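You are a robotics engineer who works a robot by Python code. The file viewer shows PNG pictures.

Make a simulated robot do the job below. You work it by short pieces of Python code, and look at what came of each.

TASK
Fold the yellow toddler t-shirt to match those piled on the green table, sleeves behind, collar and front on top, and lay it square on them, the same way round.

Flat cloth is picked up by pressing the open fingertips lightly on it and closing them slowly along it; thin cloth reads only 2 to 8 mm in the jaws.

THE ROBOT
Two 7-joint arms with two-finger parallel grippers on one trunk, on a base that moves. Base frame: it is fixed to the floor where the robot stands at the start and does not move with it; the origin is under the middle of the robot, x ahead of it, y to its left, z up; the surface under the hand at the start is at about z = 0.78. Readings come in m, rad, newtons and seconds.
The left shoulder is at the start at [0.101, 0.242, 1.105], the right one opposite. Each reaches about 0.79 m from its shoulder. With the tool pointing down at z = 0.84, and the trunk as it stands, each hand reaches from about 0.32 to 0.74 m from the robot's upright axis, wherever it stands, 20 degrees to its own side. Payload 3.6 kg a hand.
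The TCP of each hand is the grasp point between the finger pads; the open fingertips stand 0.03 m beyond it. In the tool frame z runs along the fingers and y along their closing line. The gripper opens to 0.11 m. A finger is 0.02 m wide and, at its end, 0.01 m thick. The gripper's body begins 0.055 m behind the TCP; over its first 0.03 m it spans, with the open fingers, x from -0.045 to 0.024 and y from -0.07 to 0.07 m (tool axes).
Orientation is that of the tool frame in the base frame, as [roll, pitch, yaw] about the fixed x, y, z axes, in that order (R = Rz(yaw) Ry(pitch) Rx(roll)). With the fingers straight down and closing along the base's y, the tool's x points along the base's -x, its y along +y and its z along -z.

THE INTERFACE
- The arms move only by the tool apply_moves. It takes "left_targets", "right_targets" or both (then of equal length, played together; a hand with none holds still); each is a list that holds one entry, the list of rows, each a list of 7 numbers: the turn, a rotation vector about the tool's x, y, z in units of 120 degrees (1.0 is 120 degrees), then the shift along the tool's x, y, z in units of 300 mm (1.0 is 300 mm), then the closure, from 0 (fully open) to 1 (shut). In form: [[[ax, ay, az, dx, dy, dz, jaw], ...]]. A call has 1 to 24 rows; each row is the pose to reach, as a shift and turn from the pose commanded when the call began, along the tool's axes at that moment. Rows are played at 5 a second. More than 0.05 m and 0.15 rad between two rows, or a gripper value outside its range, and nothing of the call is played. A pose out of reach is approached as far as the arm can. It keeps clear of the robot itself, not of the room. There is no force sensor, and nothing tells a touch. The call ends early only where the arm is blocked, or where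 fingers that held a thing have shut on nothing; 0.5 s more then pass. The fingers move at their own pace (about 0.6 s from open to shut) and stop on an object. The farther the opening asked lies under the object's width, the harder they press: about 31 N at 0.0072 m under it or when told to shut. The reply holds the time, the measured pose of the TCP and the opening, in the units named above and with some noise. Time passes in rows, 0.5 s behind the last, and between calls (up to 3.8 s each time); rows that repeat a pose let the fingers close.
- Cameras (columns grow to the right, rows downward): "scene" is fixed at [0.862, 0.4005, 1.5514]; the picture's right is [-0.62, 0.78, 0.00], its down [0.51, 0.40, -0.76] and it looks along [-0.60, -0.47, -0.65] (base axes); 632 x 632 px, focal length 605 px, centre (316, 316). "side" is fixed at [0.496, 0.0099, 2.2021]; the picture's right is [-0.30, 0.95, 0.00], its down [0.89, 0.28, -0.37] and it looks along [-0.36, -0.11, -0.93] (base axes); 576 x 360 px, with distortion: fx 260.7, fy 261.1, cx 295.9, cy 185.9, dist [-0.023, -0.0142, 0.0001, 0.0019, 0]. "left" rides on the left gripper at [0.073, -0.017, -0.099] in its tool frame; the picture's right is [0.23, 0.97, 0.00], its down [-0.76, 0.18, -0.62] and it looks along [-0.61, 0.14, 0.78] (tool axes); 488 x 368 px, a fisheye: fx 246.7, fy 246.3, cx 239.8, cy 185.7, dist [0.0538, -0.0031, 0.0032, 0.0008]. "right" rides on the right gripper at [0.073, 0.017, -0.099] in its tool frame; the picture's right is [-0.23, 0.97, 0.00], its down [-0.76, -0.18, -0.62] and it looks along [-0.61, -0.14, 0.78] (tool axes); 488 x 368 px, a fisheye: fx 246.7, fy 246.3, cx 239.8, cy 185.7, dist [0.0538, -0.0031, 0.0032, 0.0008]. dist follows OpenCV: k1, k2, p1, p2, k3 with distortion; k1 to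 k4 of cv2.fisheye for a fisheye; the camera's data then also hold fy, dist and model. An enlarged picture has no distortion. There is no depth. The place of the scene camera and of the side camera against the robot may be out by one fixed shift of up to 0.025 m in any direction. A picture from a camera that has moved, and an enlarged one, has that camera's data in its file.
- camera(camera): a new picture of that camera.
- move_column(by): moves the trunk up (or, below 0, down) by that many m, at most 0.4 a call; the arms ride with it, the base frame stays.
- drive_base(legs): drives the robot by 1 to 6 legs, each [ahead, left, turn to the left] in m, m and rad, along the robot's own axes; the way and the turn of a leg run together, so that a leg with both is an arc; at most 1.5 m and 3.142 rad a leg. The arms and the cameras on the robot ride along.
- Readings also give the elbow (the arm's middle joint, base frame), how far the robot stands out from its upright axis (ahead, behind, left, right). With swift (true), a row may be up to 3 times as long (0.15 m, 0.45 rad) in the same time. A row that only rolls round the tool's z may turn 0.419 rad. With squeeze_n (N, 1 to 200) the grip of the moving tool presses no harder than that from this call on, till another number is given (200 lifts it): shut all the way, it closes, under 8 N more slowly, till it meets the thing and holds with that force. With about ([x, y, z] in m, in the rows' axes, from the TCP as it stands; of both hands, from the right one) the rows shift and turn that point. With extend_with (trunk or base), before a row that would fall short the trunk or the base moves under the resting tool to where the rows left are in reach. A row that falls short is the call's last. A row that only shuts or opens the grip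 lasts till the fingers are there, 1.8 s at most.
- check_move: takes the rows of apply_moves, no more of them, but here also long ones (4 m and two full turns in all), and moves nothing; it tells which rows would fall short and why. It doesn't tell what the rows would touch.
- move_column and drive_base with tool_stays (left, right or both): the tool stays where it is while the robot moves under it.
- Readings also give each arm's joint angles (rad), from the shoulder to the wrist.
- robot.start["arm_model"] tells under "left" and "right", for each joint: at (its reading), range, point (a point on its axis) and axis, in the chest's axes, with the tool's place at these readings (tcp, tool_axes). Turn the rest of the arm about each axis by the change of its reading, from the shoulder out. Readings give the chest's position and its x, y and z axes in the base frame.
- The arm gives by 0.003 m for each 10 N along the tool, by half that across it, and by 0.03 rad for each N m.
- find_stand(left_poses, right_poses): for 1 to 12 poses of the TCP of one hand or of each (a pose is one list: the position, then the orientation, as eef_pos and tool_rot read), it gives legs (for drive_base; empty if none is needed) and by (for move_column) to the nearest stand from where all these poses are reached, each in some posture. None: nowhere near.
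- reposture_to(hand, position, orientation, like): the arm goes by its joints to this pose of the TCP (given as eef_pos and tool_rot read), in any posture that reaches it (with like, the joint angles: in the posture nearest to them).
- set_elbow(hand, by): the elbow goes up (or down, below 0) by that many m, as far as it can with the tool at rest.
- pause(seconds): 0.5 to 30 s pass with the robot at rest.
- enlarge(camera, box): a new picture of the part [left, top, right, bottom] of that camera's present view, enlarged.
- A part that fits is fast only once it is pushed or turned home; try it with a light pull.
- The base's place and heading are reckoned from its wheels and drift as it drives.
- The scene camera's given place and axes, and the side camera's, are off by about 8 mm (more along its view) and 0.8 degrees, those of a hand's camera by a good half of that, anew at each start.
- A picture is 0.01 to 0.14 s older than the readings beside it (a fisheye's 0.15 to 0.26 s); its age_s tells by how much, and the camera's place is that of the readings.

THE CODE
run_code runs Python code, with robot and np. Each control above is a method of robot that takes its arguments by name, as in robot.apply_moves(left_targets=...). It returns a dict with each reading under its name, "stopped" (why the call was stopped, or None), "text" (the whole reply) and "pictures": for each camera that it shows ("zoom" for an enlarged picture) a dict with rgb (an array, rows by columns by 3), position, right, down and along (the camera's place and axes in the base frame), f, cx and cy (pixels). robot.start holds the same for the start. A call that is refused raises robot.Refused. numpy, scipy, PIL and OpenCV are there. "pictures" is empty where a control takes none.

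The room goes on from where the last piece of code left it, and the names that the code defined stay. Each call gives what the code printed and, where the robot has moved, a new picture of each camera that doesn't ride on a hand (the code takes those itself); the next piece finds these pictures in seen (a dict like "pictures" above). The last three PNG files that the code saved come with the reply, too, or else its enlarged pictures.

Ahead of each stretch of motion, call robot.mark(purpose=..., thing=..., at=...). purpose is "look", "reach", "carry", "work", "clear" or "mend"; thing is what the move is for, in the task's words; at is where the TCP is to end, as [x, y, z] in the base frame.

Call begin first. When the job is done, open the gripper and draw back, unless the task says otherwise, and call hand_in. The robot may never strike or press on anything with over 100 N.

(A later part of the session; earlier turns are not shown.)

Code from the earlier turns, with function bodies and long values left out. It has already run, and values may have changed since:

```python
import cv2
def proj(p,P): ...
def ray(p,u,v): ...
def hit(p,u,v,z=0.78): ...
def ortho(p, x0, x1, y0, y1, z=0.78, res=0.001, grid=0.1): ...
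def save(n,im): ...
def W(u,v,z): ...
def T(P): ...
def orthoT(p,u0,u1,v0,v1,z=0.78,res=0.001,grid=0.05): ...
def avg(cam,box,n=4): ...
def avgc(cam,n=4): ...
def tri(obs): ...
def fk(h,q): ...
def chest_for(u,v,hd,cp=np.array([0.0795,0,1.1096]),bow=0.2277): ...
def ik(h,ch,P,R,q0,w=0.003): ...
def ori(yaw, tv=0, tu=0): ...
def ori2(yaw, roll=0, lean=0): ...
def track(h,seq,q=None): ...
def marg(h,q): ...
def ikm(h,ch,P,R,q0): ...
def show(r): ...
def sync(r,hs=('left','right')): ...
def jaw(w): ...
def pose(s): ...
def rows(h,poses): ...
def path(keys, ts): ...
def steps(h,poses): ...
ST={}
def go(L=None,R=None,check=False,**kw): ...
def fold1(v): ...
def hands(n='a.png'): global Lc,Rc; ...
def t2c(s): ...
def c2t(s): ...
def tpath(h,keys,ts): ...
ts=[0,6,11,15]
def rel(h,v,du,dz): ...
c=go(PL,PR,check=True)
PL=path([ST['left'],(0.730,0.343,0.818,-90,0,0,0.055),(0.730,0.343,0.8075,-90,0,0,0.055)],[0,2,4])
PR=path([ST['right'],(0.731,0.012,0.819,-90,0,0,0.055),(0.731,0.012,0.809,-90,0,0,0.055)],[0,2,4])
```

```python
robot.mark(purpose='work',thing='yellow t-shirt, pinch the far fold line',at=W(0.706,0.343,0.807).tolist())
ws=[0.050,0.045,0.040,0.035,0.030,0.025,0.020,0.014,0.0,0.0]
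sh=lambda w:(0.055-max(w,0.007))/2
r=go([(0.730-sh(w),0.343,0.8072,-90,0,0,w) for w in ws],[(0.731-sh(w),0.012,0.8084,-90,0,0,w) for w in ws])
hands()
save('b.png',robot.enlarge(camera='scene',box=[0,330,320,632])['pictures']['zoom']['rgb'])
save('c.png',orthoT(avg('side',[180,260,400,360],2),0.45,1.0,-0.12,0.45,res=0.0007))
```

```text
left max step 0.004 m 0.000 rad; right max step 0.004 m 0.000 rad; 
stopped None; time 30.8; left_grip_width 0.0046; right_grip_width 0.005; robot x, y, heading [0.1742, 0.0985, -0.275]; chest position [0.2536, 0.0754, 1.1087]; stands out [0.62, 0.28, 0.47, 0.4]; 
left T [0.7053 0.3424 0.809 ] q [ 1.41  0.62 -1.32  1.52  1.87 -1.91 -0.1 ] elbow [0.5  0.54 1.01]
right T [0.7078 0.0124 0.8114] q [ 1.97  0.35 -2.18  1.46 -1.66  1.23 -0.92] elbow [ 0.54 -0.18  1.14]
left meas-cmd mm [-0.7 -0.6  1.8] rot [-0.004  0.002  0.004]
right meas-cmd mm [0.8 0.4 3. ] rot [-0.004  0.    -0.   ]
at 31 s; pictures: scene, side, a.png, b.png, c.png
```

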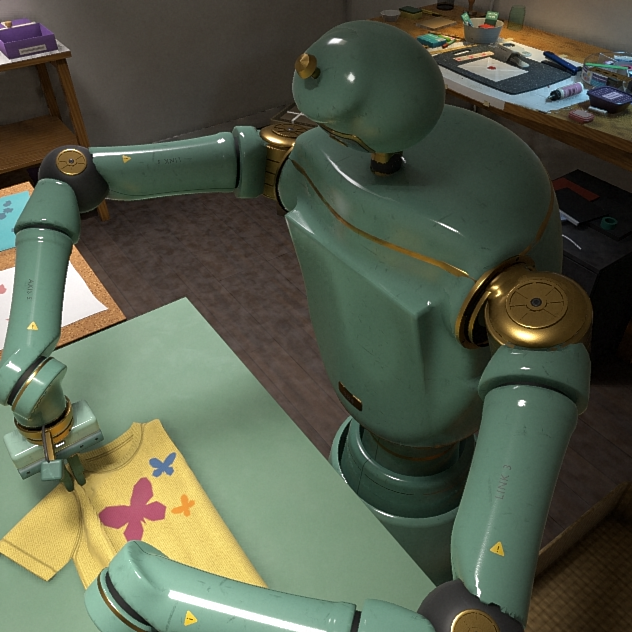

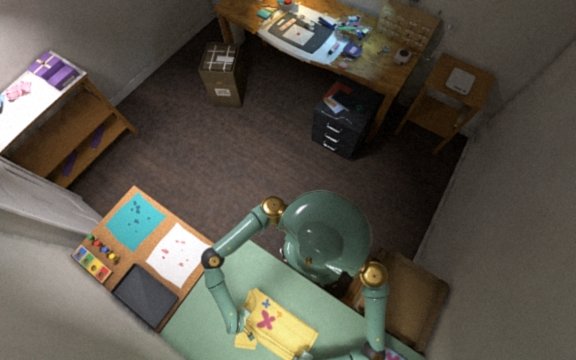

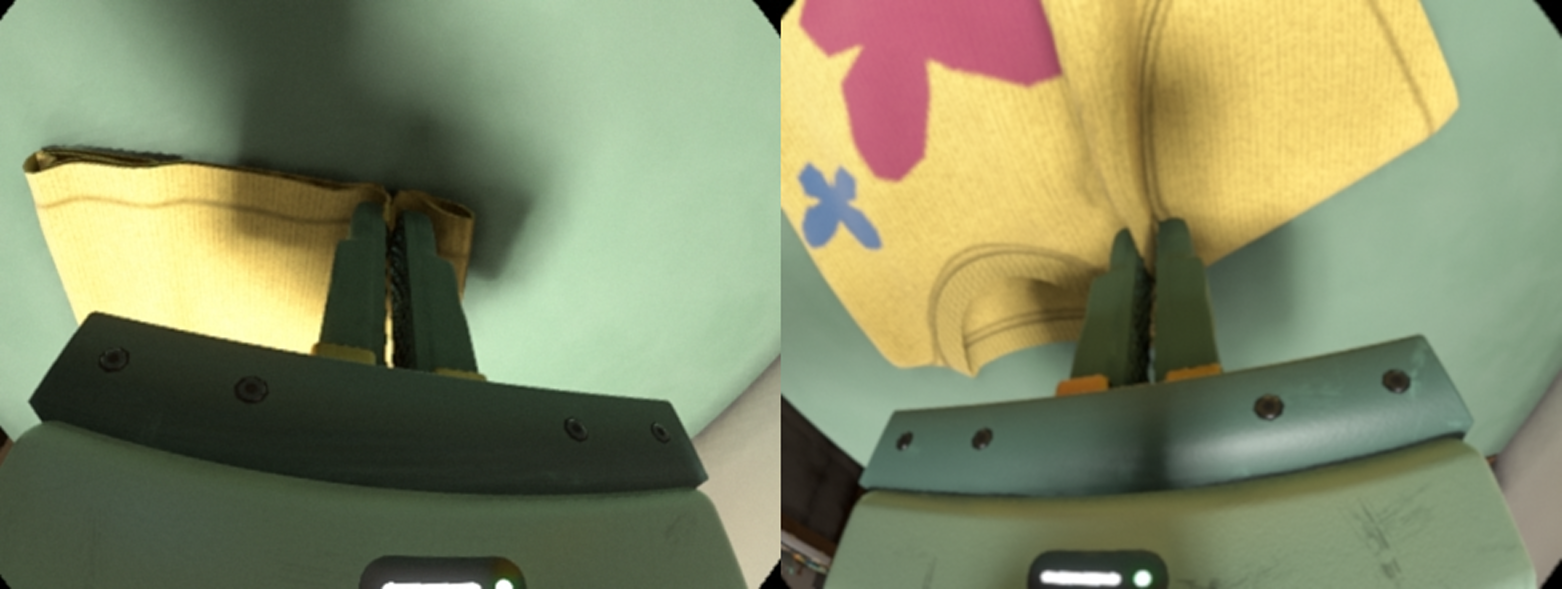

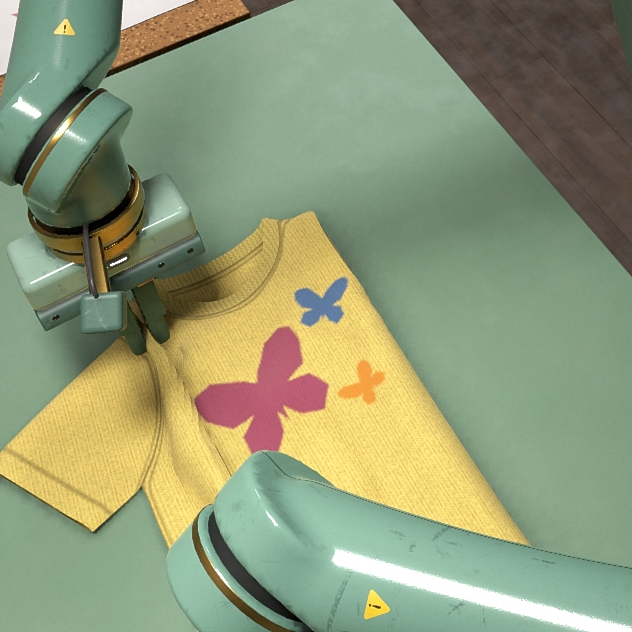

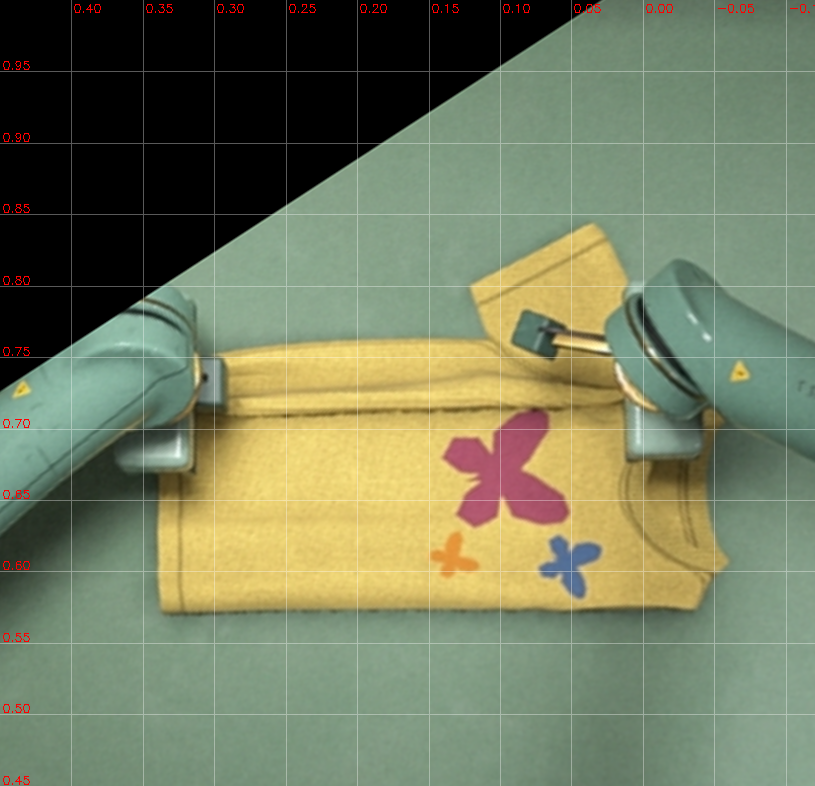

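```python
ts=[0,3,6,9,12]
PL=tpath('left',[(0.692,0.344,0.825,-90,0,0,0),(0.657,0.345,0.874,-90,0,0,0),(0.614,0.345,0.908,-90,0,0,0),(0.574,0.345,0.924,-90,0,0,0)],ts)
PR=tpath('right',[(0.692,0.011,0.827,-90,0,0,0),(0.657,0.010,0.876,-90,0,0,0),(0.613,0.010,0.910,-90,0,0,0),(0.572,0.010,0.926,-90,0,0,0)],ts)
robot.mark(purpose='work',thing='yellow t-shirt, fold the far side and sleeve under',at=W(*PL[-1][:3]).tolist())
r=go(PL,PR)
hands()
save('b.png',robot.enlarge(camera='scene',box=[0,330,320,632])['pictures']['zoom']['rgb'])
save('c.png',orthoT(avg('side',[180,260,400,360],2),0.45,1.0,-0.12,0.45,res=0.0007))
```

```text
left max step 0.021 m 0.000 rad; right max step 0.021 m 0.000 rad; 
stopped None; time 33.7; left_grip_width 0.0046; right_grip_width 0.0048; robot x, y, heading [0.1742, 0.0986, -0.275]; chest position [0.2539, 0.075, 1.1095]; stands out [0.49, 0.28, 0.53, 0.46]; 
left T [0.5735 0.3451 0.9544] q [ 1.77  0.89 -1.4   2.16  2.36 -2.11  0.42] elbow [0.46 0.61 1.1 ]
right T [0.5711 0.0102 0.9567] q [ 2.37  0.58 -2.08  2.11 -1.64  1.42 -0.63] elbow [ 0.48 -0.25  1.24]
left meas-cmd mm [-0.5  0.1  0.4] rot [-0.002  0.    -0.   ]
right meas-cmd mm [-0.9  0.2  0.7] rot [-0.002  0.    -0.003]
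at 35 s; pictures: scene, side, a.png, b.png, c.png
```

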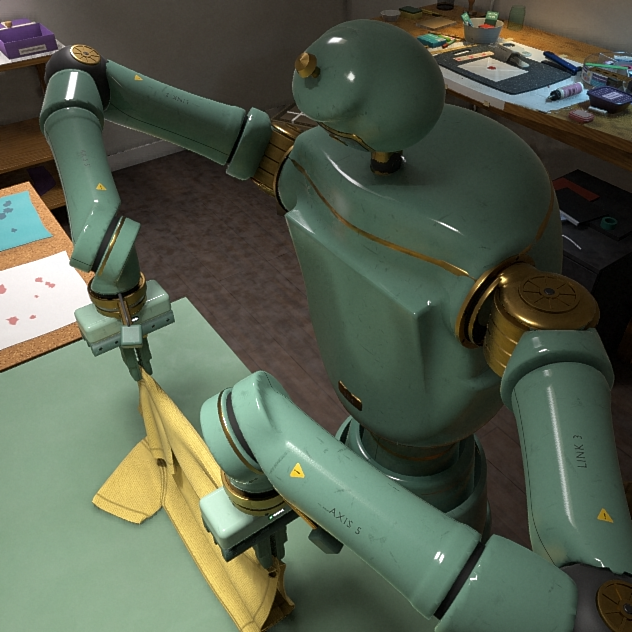

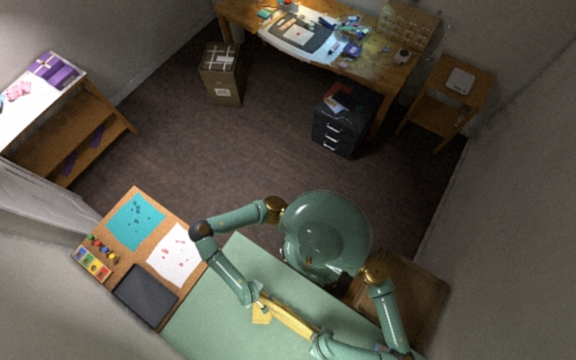

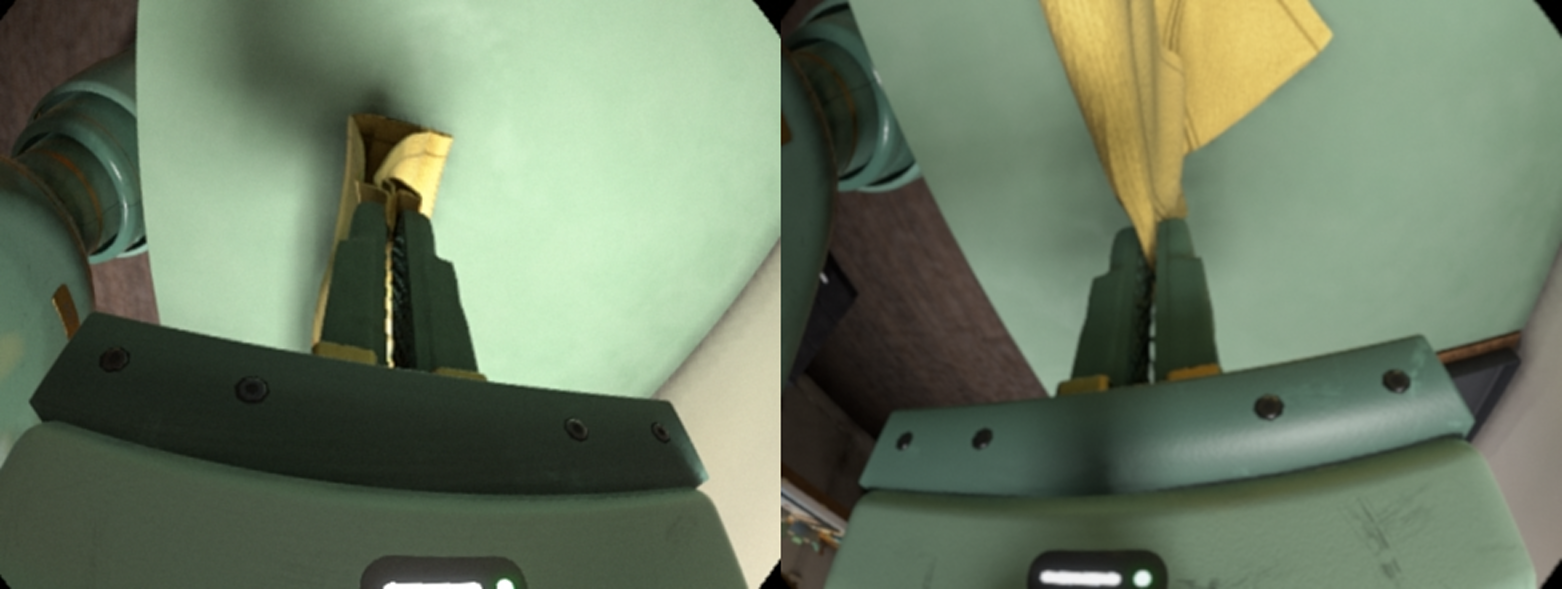

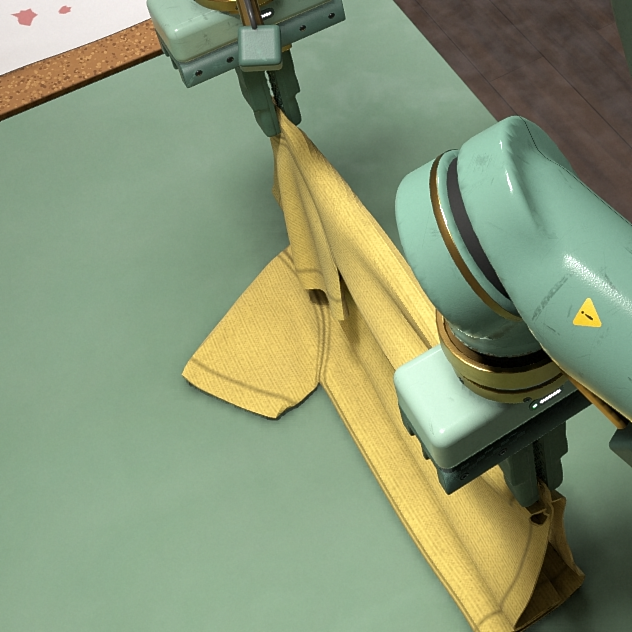

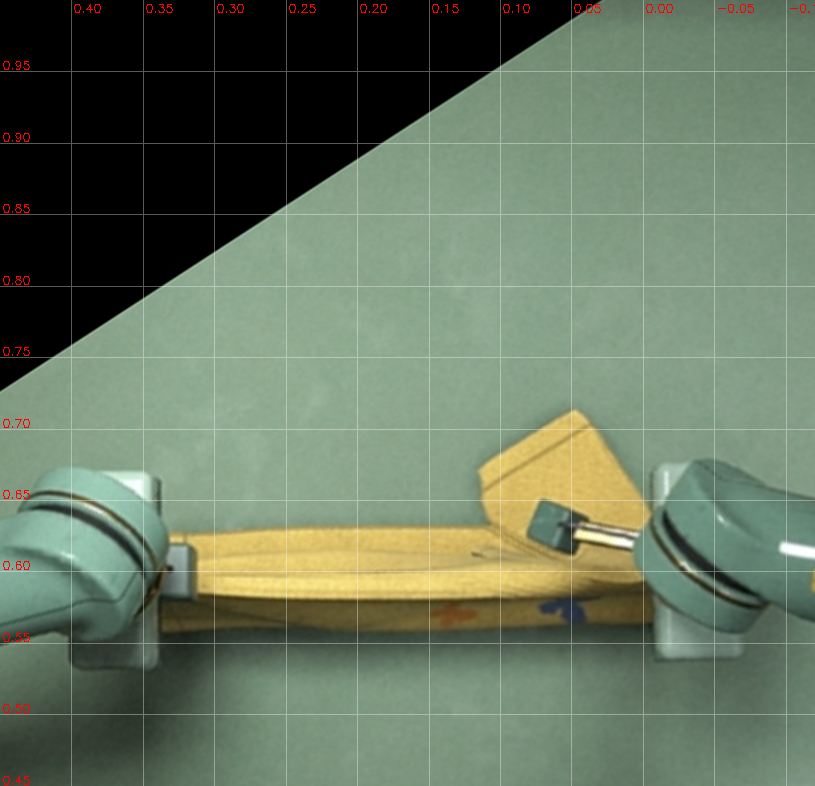

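```python
save('a.png',cv2.resize(robot.enlarge(camera='left',box=[195,55,305,165])['pictures']['zoom']['rgb'],None,fx=1.5,fy=1.5))
save('b.png',robot.enlarge(camera='scene',box=[205,520,317,632])['pictures']['zoom']['rgb'])
save('c.png',robot.enlarge(camera='scene',box=[85,370,245,530])['pictures']['zoom']['rgb'])
```

```text
at 35 s; pictures: a.png, b.png, c.png
```

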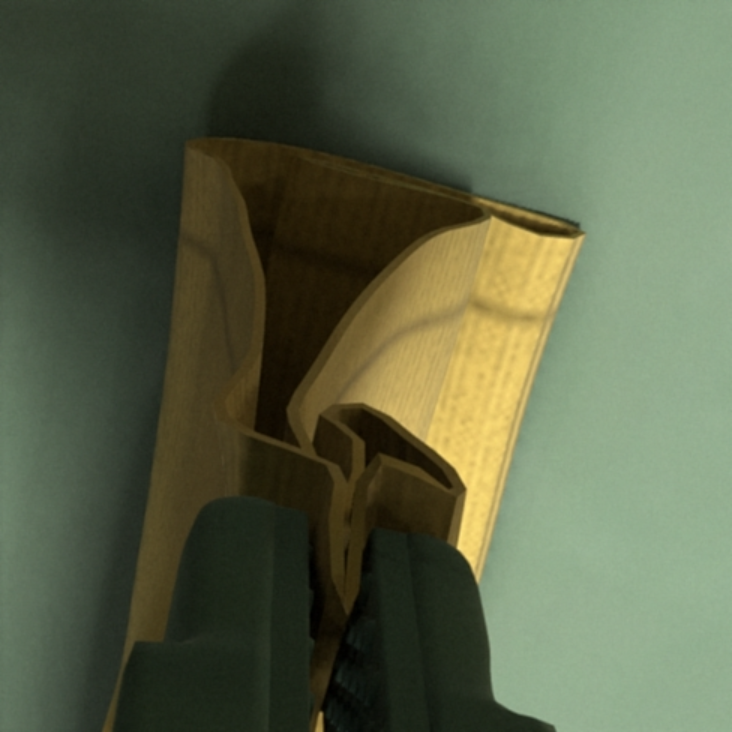

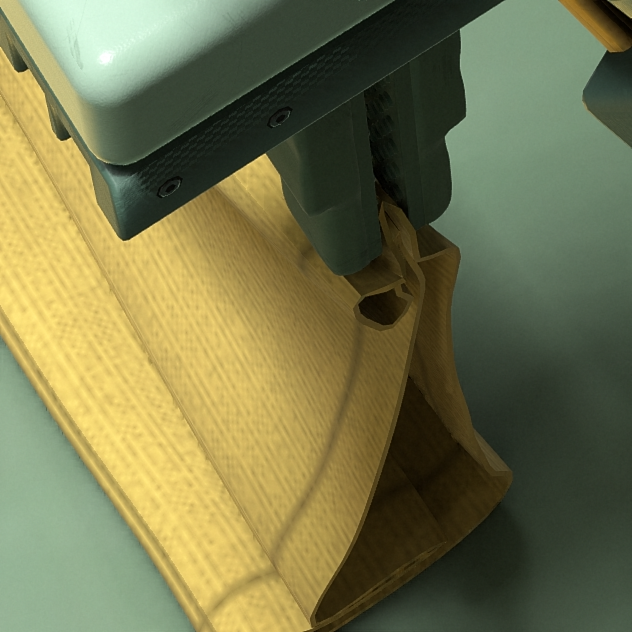

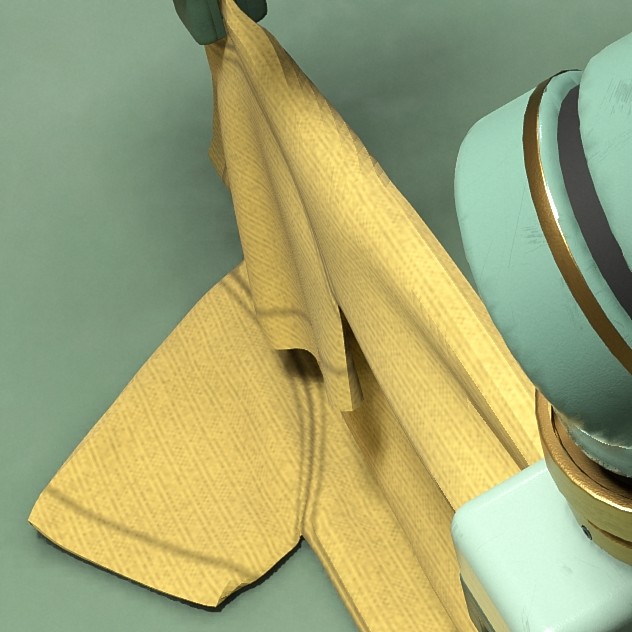

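```python
ts=[0,6,11,15]
PL=tpath('left',[(0.630,0.345,0.860,-90,11,0,0),(0.680,0.345,0.810,-90,22,0,0),(0.710,0.345,0.791,-90,26,0,0)],ts)
PR=tpath('right',[(0.629,0.010,0.863,-90,11,0,0),(0.680,0.010,0.813,-90,22,0,0),(0.711,0.010,0.794,-90,26,0,0)],ts)
c=go(PL,PR,check=True)
if 'every row' in c['text']:
    robot.mark(purpose='work',thing='yellow t-shirt, fold the far side and sleeve under',at=W(*PL[-1][:3]).tolist())
    r=go(PL,PR)
    hands()
    save('b.png',robot.enlarge(camera='scene',box=[0,330,320,632])['pictures']['zoom']['rgb'])
    save('c.png',orthoT(avg('side',[180,260,400,360],2),0.45,1.0,-0.12,0.45,res=0.0007))
```

```text
left max step 0.016 m 0.043 rad; right max step 0.017 m 0.043 rad; every row is in reach
left max step 0.016 m 0.043 rad; right max step 0.017 m 0.043 rad; 
stopped None; time 38.4; left_grip_width 0.0044; right_grip_width 0.0048; robot x, y, heading [0.1742, 0.0985, -0.275]; chest position [0.2541, 0.075, 1.1088]; stands out [0.72, 0.28, 0.38, 0.32]; 
left T [0.723  0.3448 0.8189] q [ 1.56  0.3  -1.46  0.79  2.45 -2.33 -0.21] elbow [0.54 0.45 1.03]
right T [0.7242 0.01   0.8221] q [ 1.82  0.08 -2.26  0.7  -1.4   1.91 -1.72] elbow [ 0.56 -0.1   1.09]
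left meas-cmd mm [-0.2 -0.2  0.9] rot [-0.     0.004 -0.002]
right meas-cmd mm [0.  0.  1.1] rot [-0.002  0.002  0.001]
at 39 s; pictures: scene, side, a.png, b.png, c.png
```

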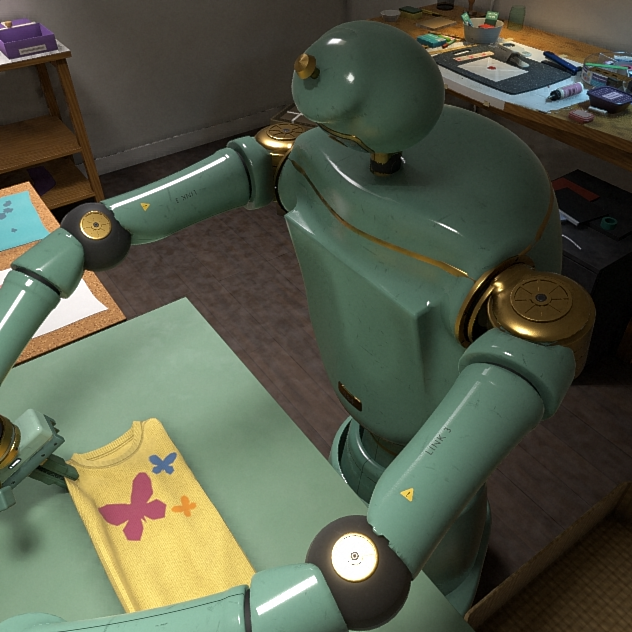

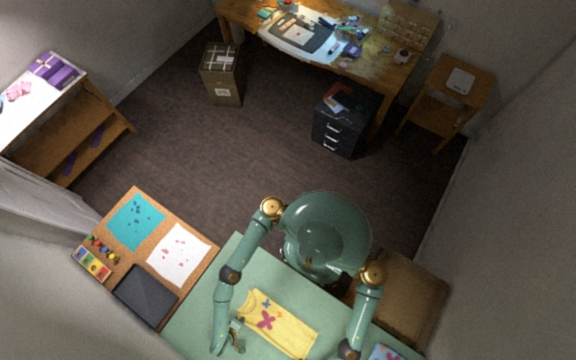

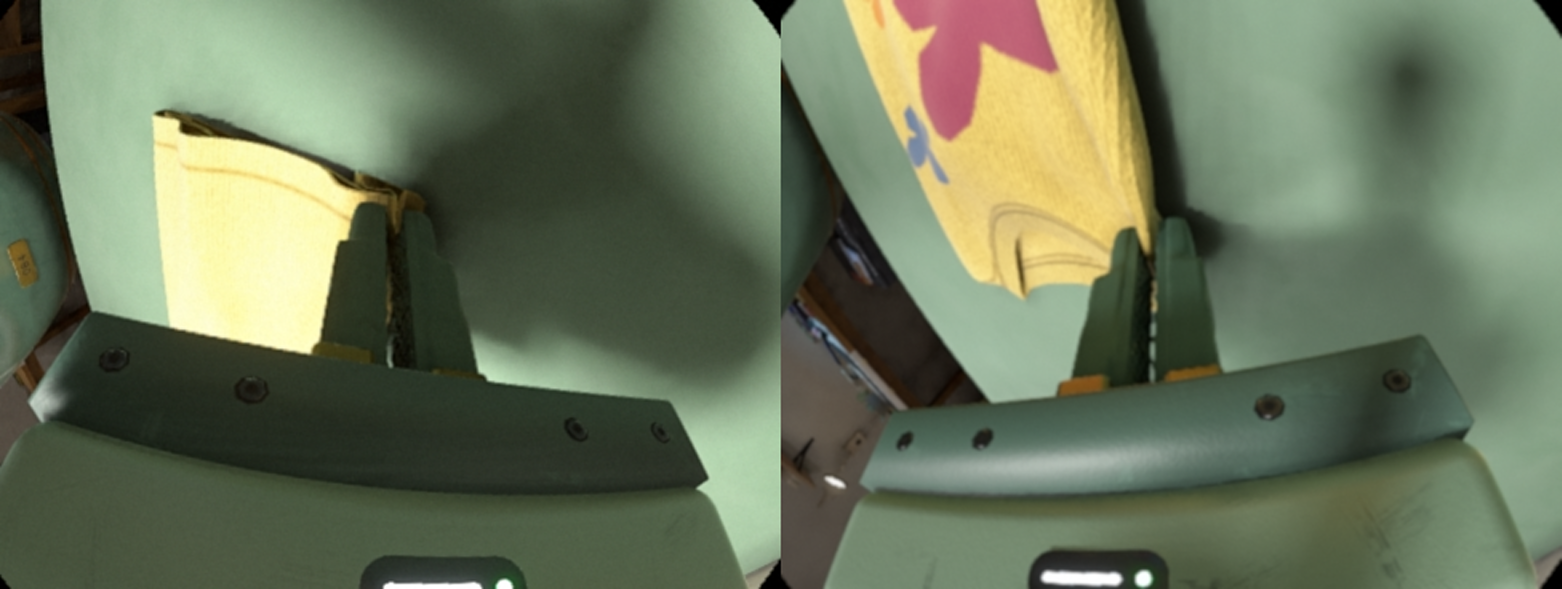

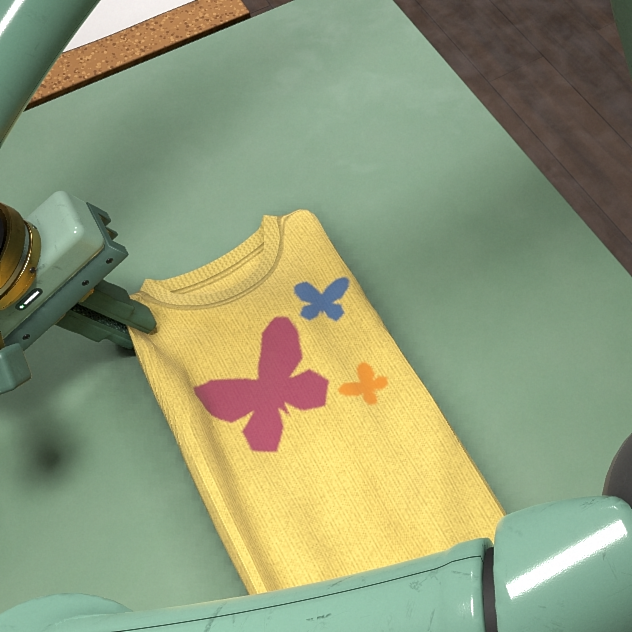

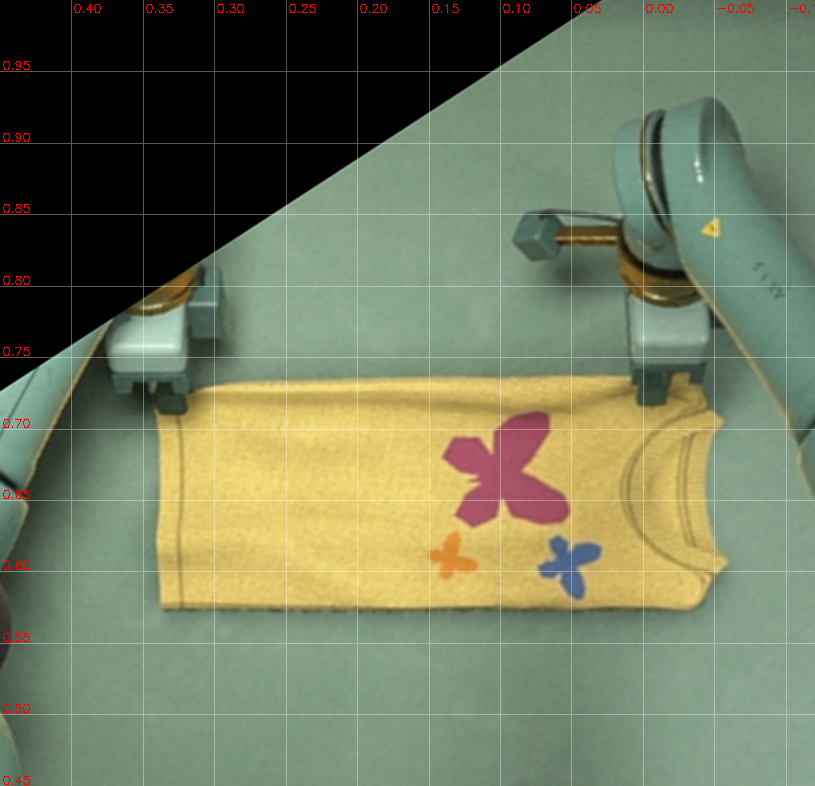

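```python
def rel2(h,v,du,dz):
    s0=ST[h].copy(); s0[6]=0.024
    ks=[c2t(s0),(0.733+du,v,0.799+dz,-90,20,0,0.03),(0.739+du,v,0.83+dz,-90,13,0,0.04)]
    return [s0]+[t2c(s) for s in path(ks,[0,3,5])]
PL=rel2('left',0.345,0,0);PR=rel2('right',0.010,0.001,0.003)
QL=path([PL[-1],(0.735,0.26,0.885,-135,4,3,0.065),(0.712,0.162,0.86,-180,0,7,0.08)],[0,7,14])
QR=path([PR[-1],(0.645,0.07,0.885,-135,4,16,0.065),(0.586,0.162,0.86,-180,0,30,0.08)],[0,7,14])
c=go(PL+QL,PR+QR,check=True)
c2=go(PL+QL[1::2]+[(0.712,0.162,0.81,-180,0,7,0.08),(0.712,0.162,1.06,-180,0,7,0)],PR+QR[1::2]+[(0.586,0.162,0.81,-180,0,30,0.08),(0.586,0.162,1.06,-180,0,30,0)],check=True)
```

```text
left max step 0.020 m 0.117 rad; right max step 0.020 m 0.131 rad; every row is in reach
left max step 0.250 m 0.234 rad; right max step 0.250 m 0.260 rad; every row is in reach
at 43 s; pictures: scene, side
```

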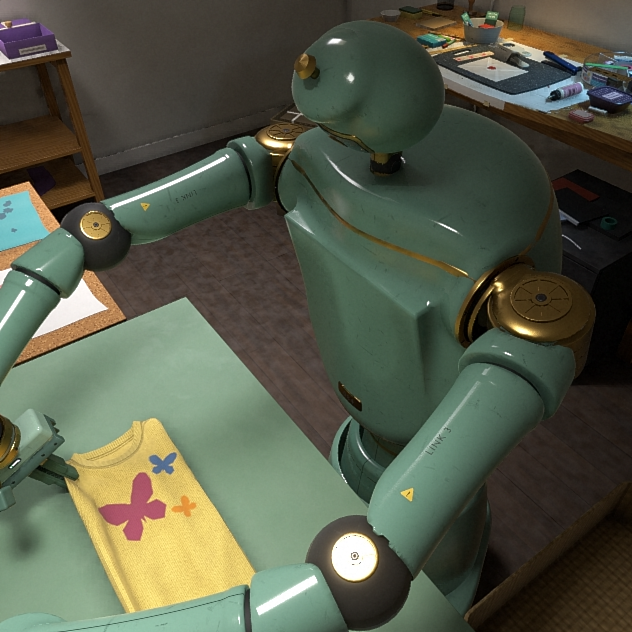

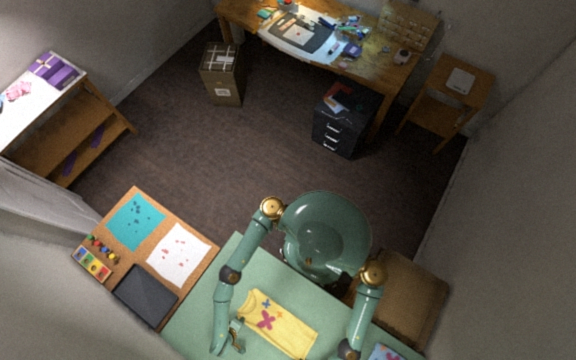

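```python
robot.mark(purpose='clear',thing='yellow t-shirt, far fold',at=W(*PL[-1][:3]).tolist())
r=go(PL,PR)
hands()
save('b.png',orthoT(robot.enlarge(camera='scene',box=[0,330,320,632])['pictures']['zoom'],0.5,0.8,-0.12,0.40,z=0.788,res=0.0005))
save('c.png',orthoT(avg('side',[180,260,400,360],3),0.5,0.8,-0.12,0.40,z=0.788,res=0.0005))
```

```text
left max step 0.020 m 0.068 rad; right max step 0.020 m 0.068 rad; 
stopped None; time 45.4; left_grip_width 0.0395; right_grip_width 0.0399; robot x, y, heading [0.1742, 0.0985, -0.275]; chest position [0.2539, 0.0751, 1.1098]; stands out [0.7, 0.28, 0.41, 0.35]; 
left T [0.7453 0.3446 0.8604] q [ 1.61  0.42 -1.4   1.03  2.27 -2.18 -0.2 ] elbow [0.53 0.48 1.06]
right T [0.7462 0.0101 0.8629] q [ 1.94  0.2  -2.14  0.96 -1.5   1.69 -1.47] elbow [ 0.55 -0.14  1.13]
left meas-cmd mm [-0.4 -0.4  1.2] rot [ 0.002 -0.002  0.002]
right meas-cmd mm [-0.5  0.1  0.7] rot [ 0.004 -0.002  0.002]
at 45 s; pictures: scene, side, a.png, b.png, c.png
```

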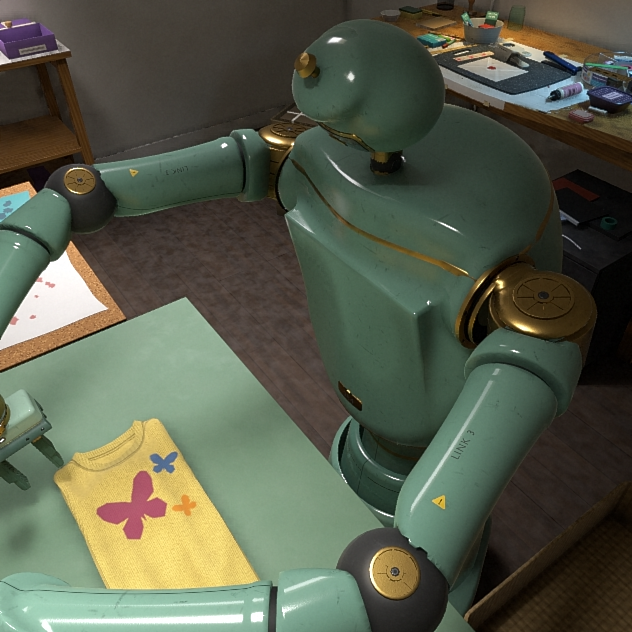

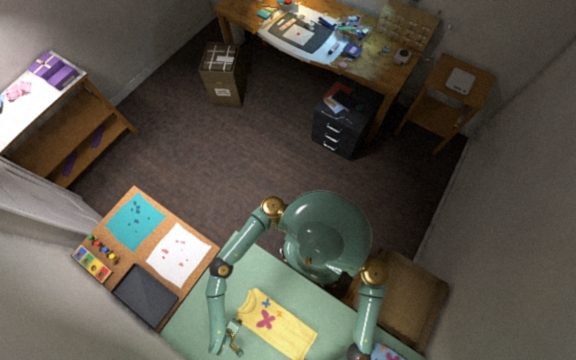

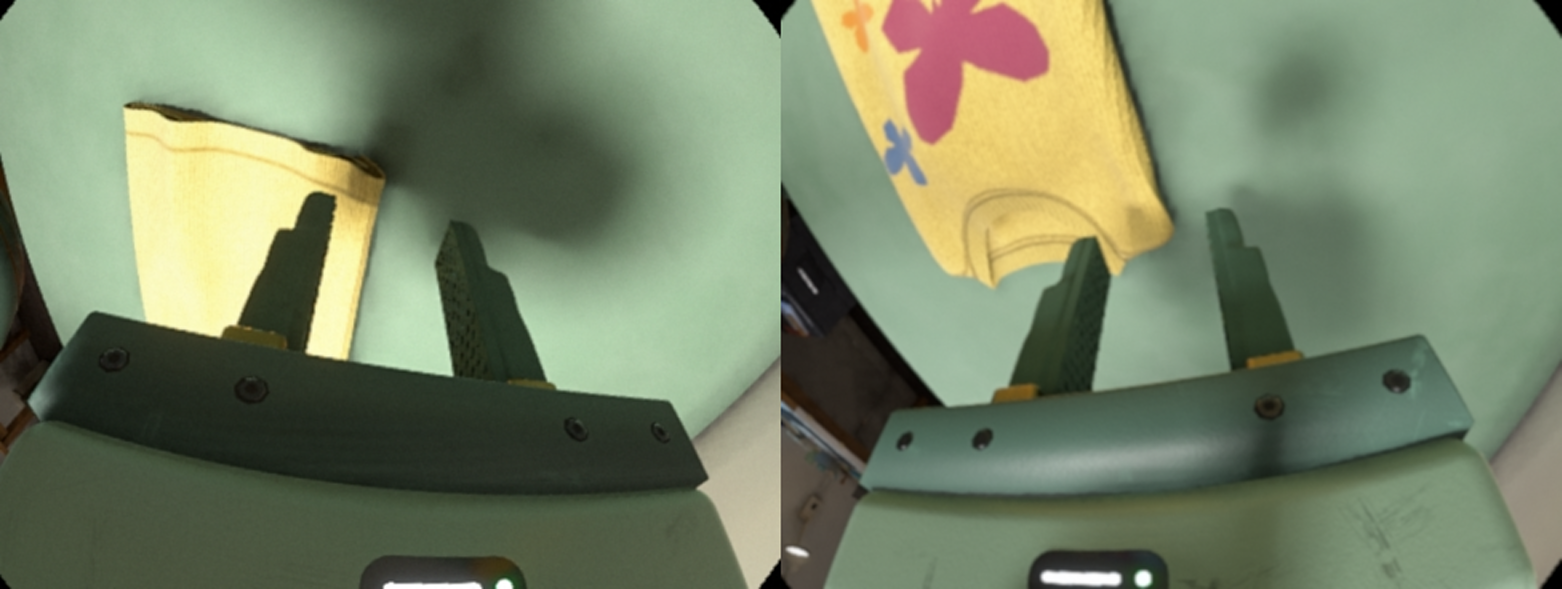

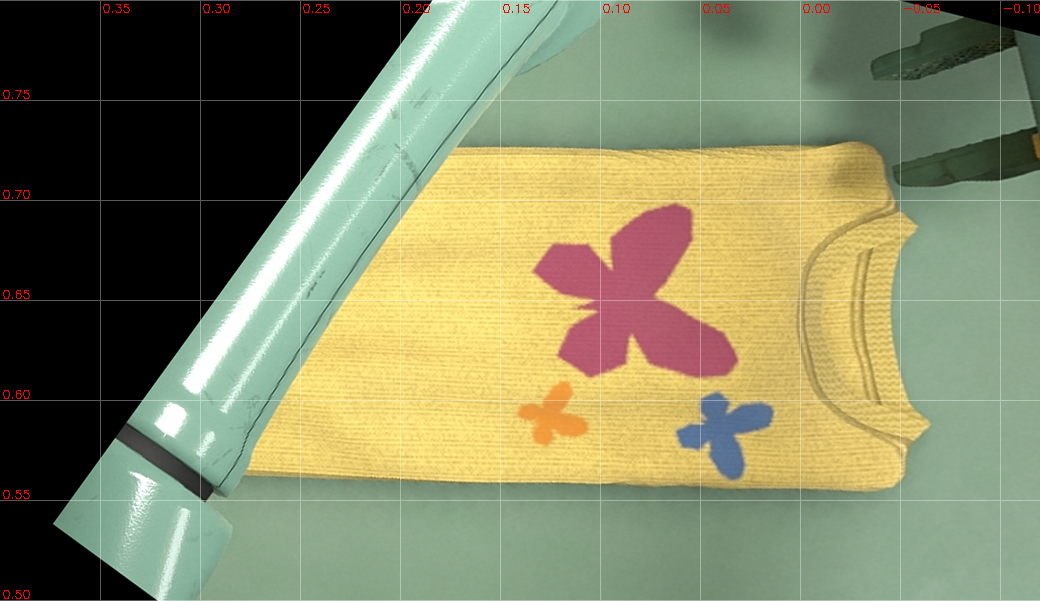

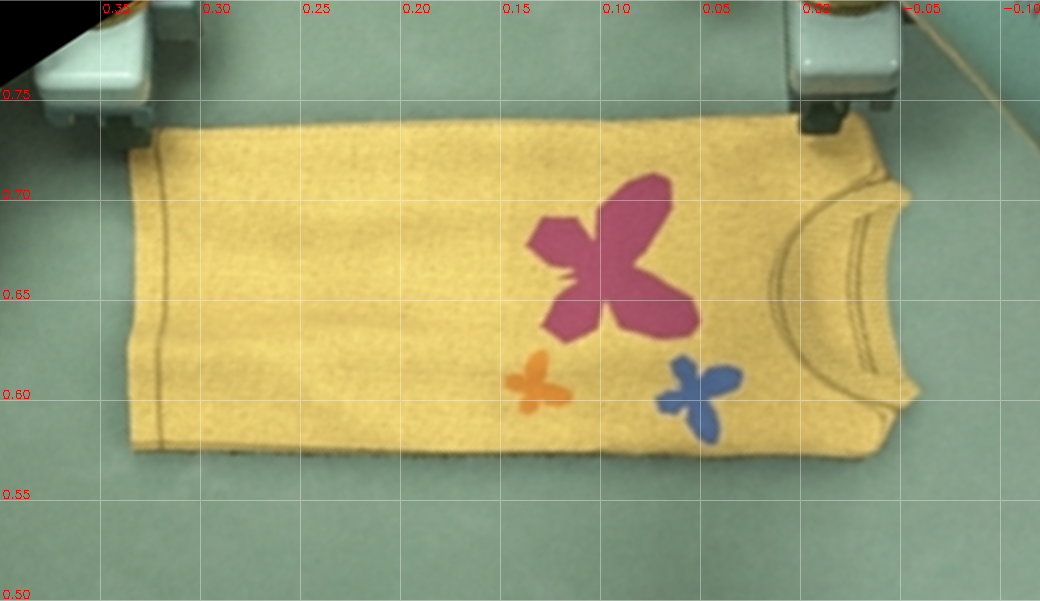

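```python
QL=path([ST['left'],(0.735,0.26,0.878,-135,4,3,0.065),(0.712,0.164,0.853,-180,0,7,0.08)],[0,7,14])
QR=path([ST['right'],(0.645,0.07,0.878,-135,4,16,0.065),(0.586,0.164,0.853,-180,0,30,0.08)],[0,7,14])
robot.mark(purpose='reach',thing='yellow t-shirt, middle line at both edges',at=W(0.712,0.164,0.81).tolist())
r=go(QL,QR)
hands()
save('b.png',np.hstack([orthoT(p,0.52,0.80,0.02,0.30,z=0.788,res=0.0004) for p in(Lc,Rc)]))
save('c.png',robot.enlarge(camera='scene',box=[0,300,332,632])['pictures']['zoom']['rgb'])
```

```text
left max step 0.016 m 0.117 rad; right max step 0.019 m 0.131 rad; 
stopped None; time 48.7; left_grip_width 0.0796; right_grip_width 0.0798; robot x, y, heading [0.1742, 0.0986, -0.275]; chest position [0.2537, 0.075, 1.1101]; stands out [0.66, 0.28, 0.34, 0.31]; 
left T [0.7117 0.1639 0.8535] q [ 1.42  0.16 -1.22  1.37  1.76 -2.11 -1.34] elbow [0.54 0.41 1.  ]
right T [0.5845 0.1646 0.8538] q [ 1.99  0.03 -2.02  2.01 -2.55  1.57  1.66] elbow [ 0.55 -0.08  1.15]
left meas-cmd mm [-0.3 -0.1  0.5] rot [ 0.    -0.003  0.003]
right meas-cmd mm [-1.5  0.6  0.8] rot [ 0.002 -0.002 -0.   ]
at 49 s; pictures: scene, side, a.png, b.png, c.png
```

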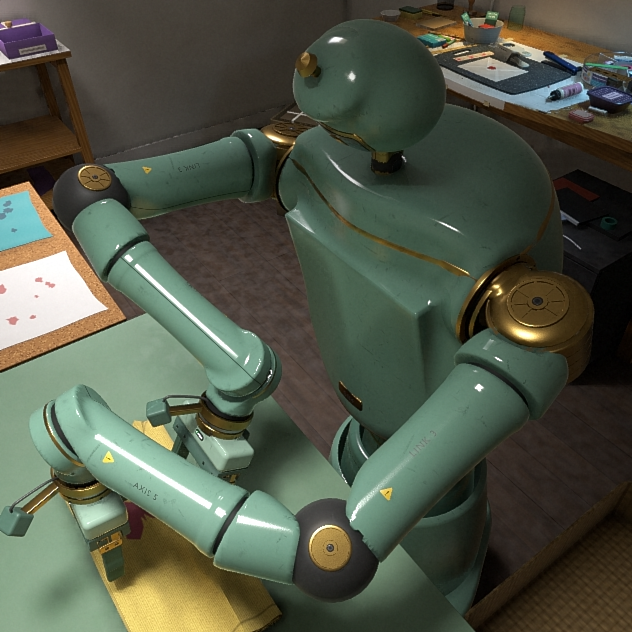

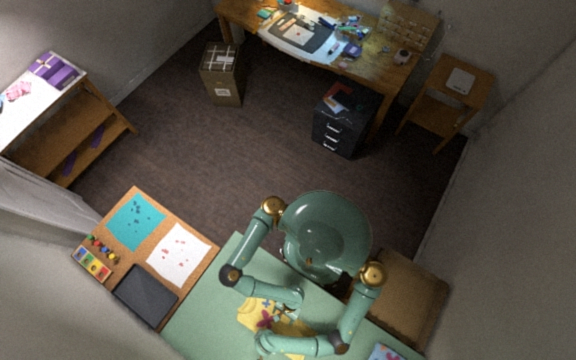

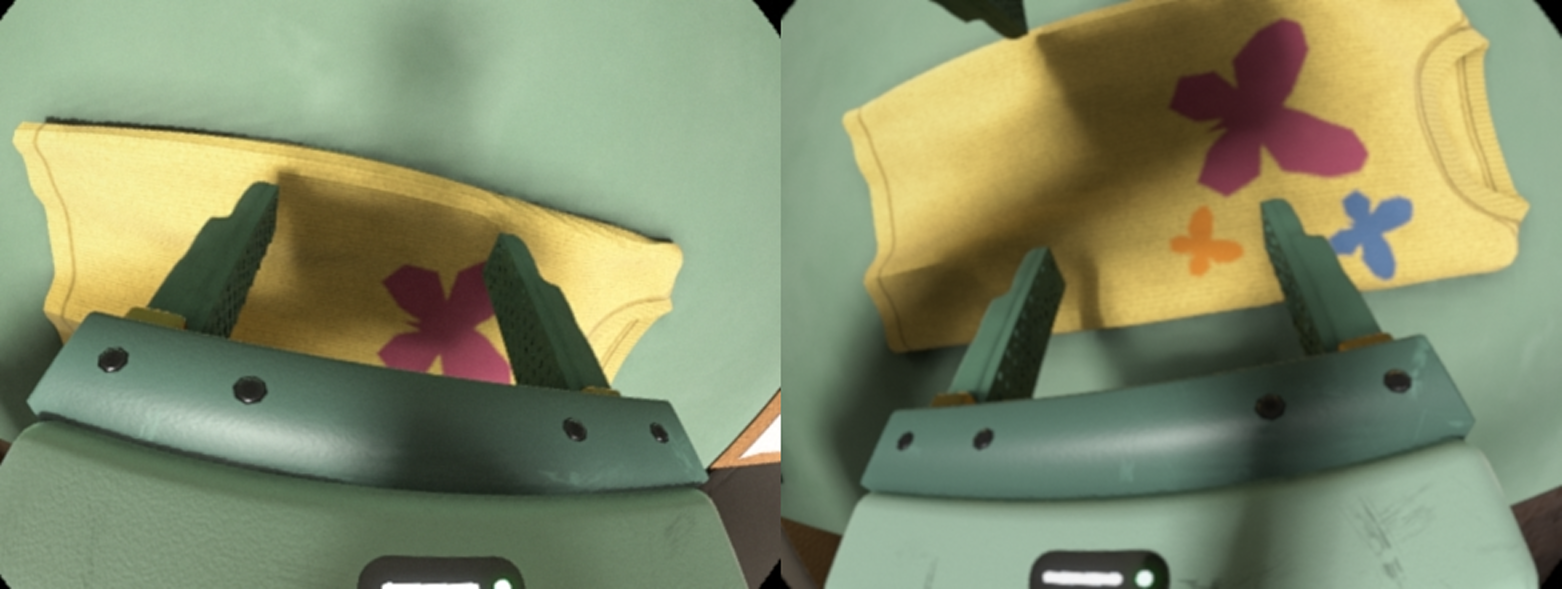

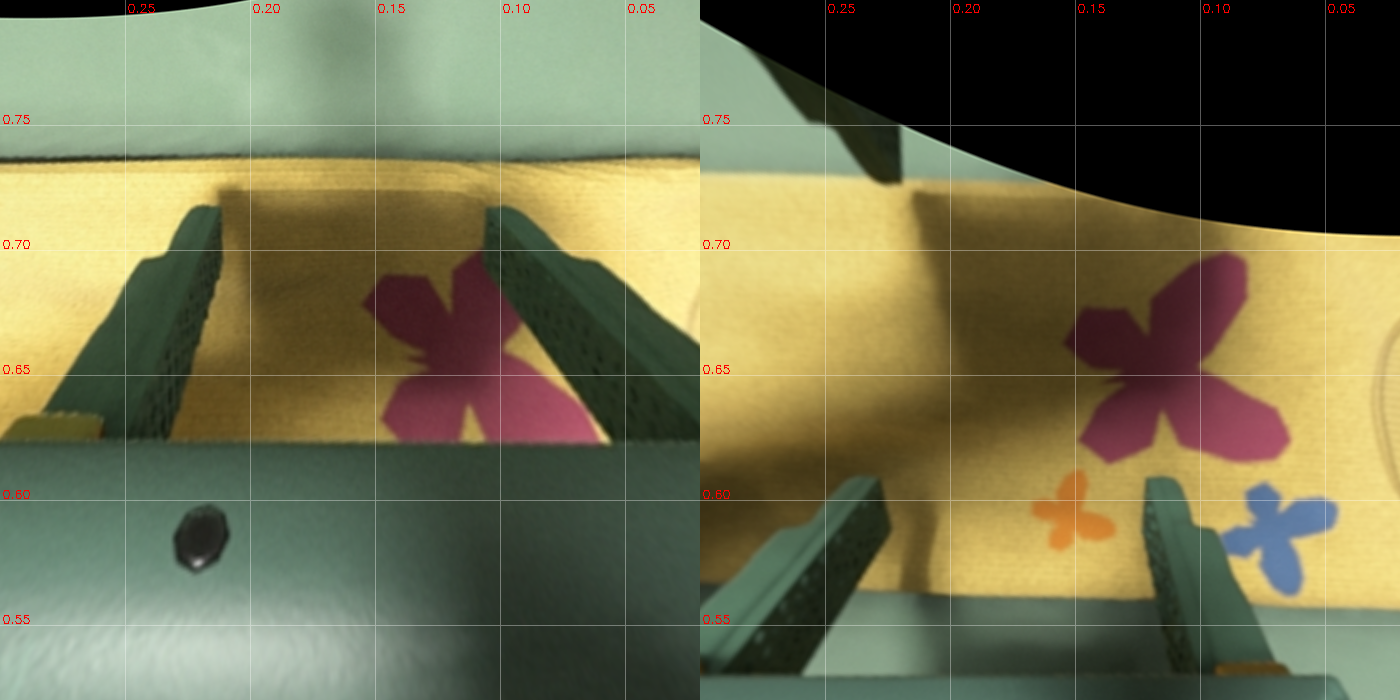

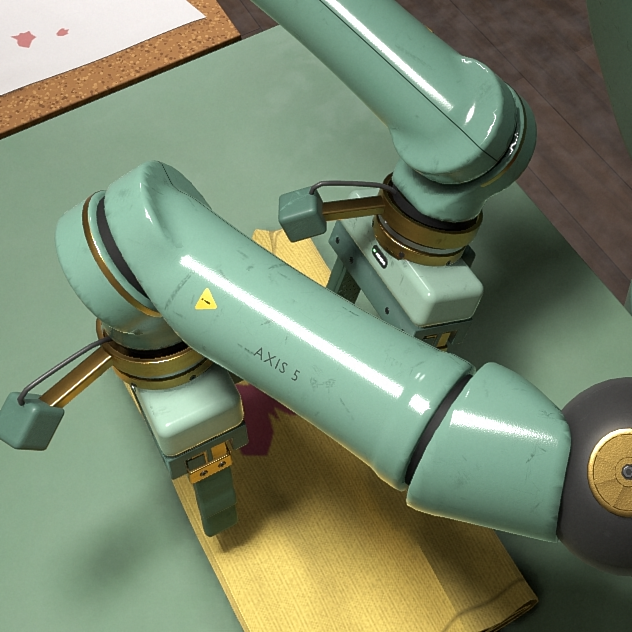

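```python
robot.mark(purpose='reach',thing='yellow t-shirt, middle line at both edges',at=W(0.709,0.166,0.811).tolist())
PL=path([ST['left'],(0.709,0.166,0.823,-180,0,7,0.08),(0.709,0.166,0.811,-180,0,7,0.08)],[0,2,4]); PR=path([ST['right'],(0.586,0.161,0.824,-180,0,30,0.08),(0.586,0.161,0.8125,-180,0,30,0.08)],[0,2,4])
r=go(PL,PR)
hands()
```

```text
left max step 0.018 m 0.000 rad; right max step 0.017 m 0.000 rad; 
stopped None; time 50.0; left_grip_width 0.0796; right_grip_width 0.0798; robot x, y, heading [0.1742, 0.0986, -0.275]; chest position [0.2535, 0.0753, 1.1102]; stands out [0.65, 0.28, 0.34, 0.31]; 
left T [0.7081 0.1656 0.8125] q [ 1.34  0.16 -1.23  1.35  1.64 -2.02 -1.4 ] elbow [0.53 0.41 0.98]
right T [0.5849 0.1612 0.8143] q [ 1.91  0.02 -2.09  1.97 -2.63  1.54  1.7 ] elbow [ 0.56 -0.08  1.12]
left meas-cmd mm [-0.9 -0.4  1.5] rot [ 0.    -0.003  0.002]
right meas-cmd mm [-1.1  0.2  1.8] rot [0.001 0.    0.002]
at 50 s; pictures: scene, side, a.png
```

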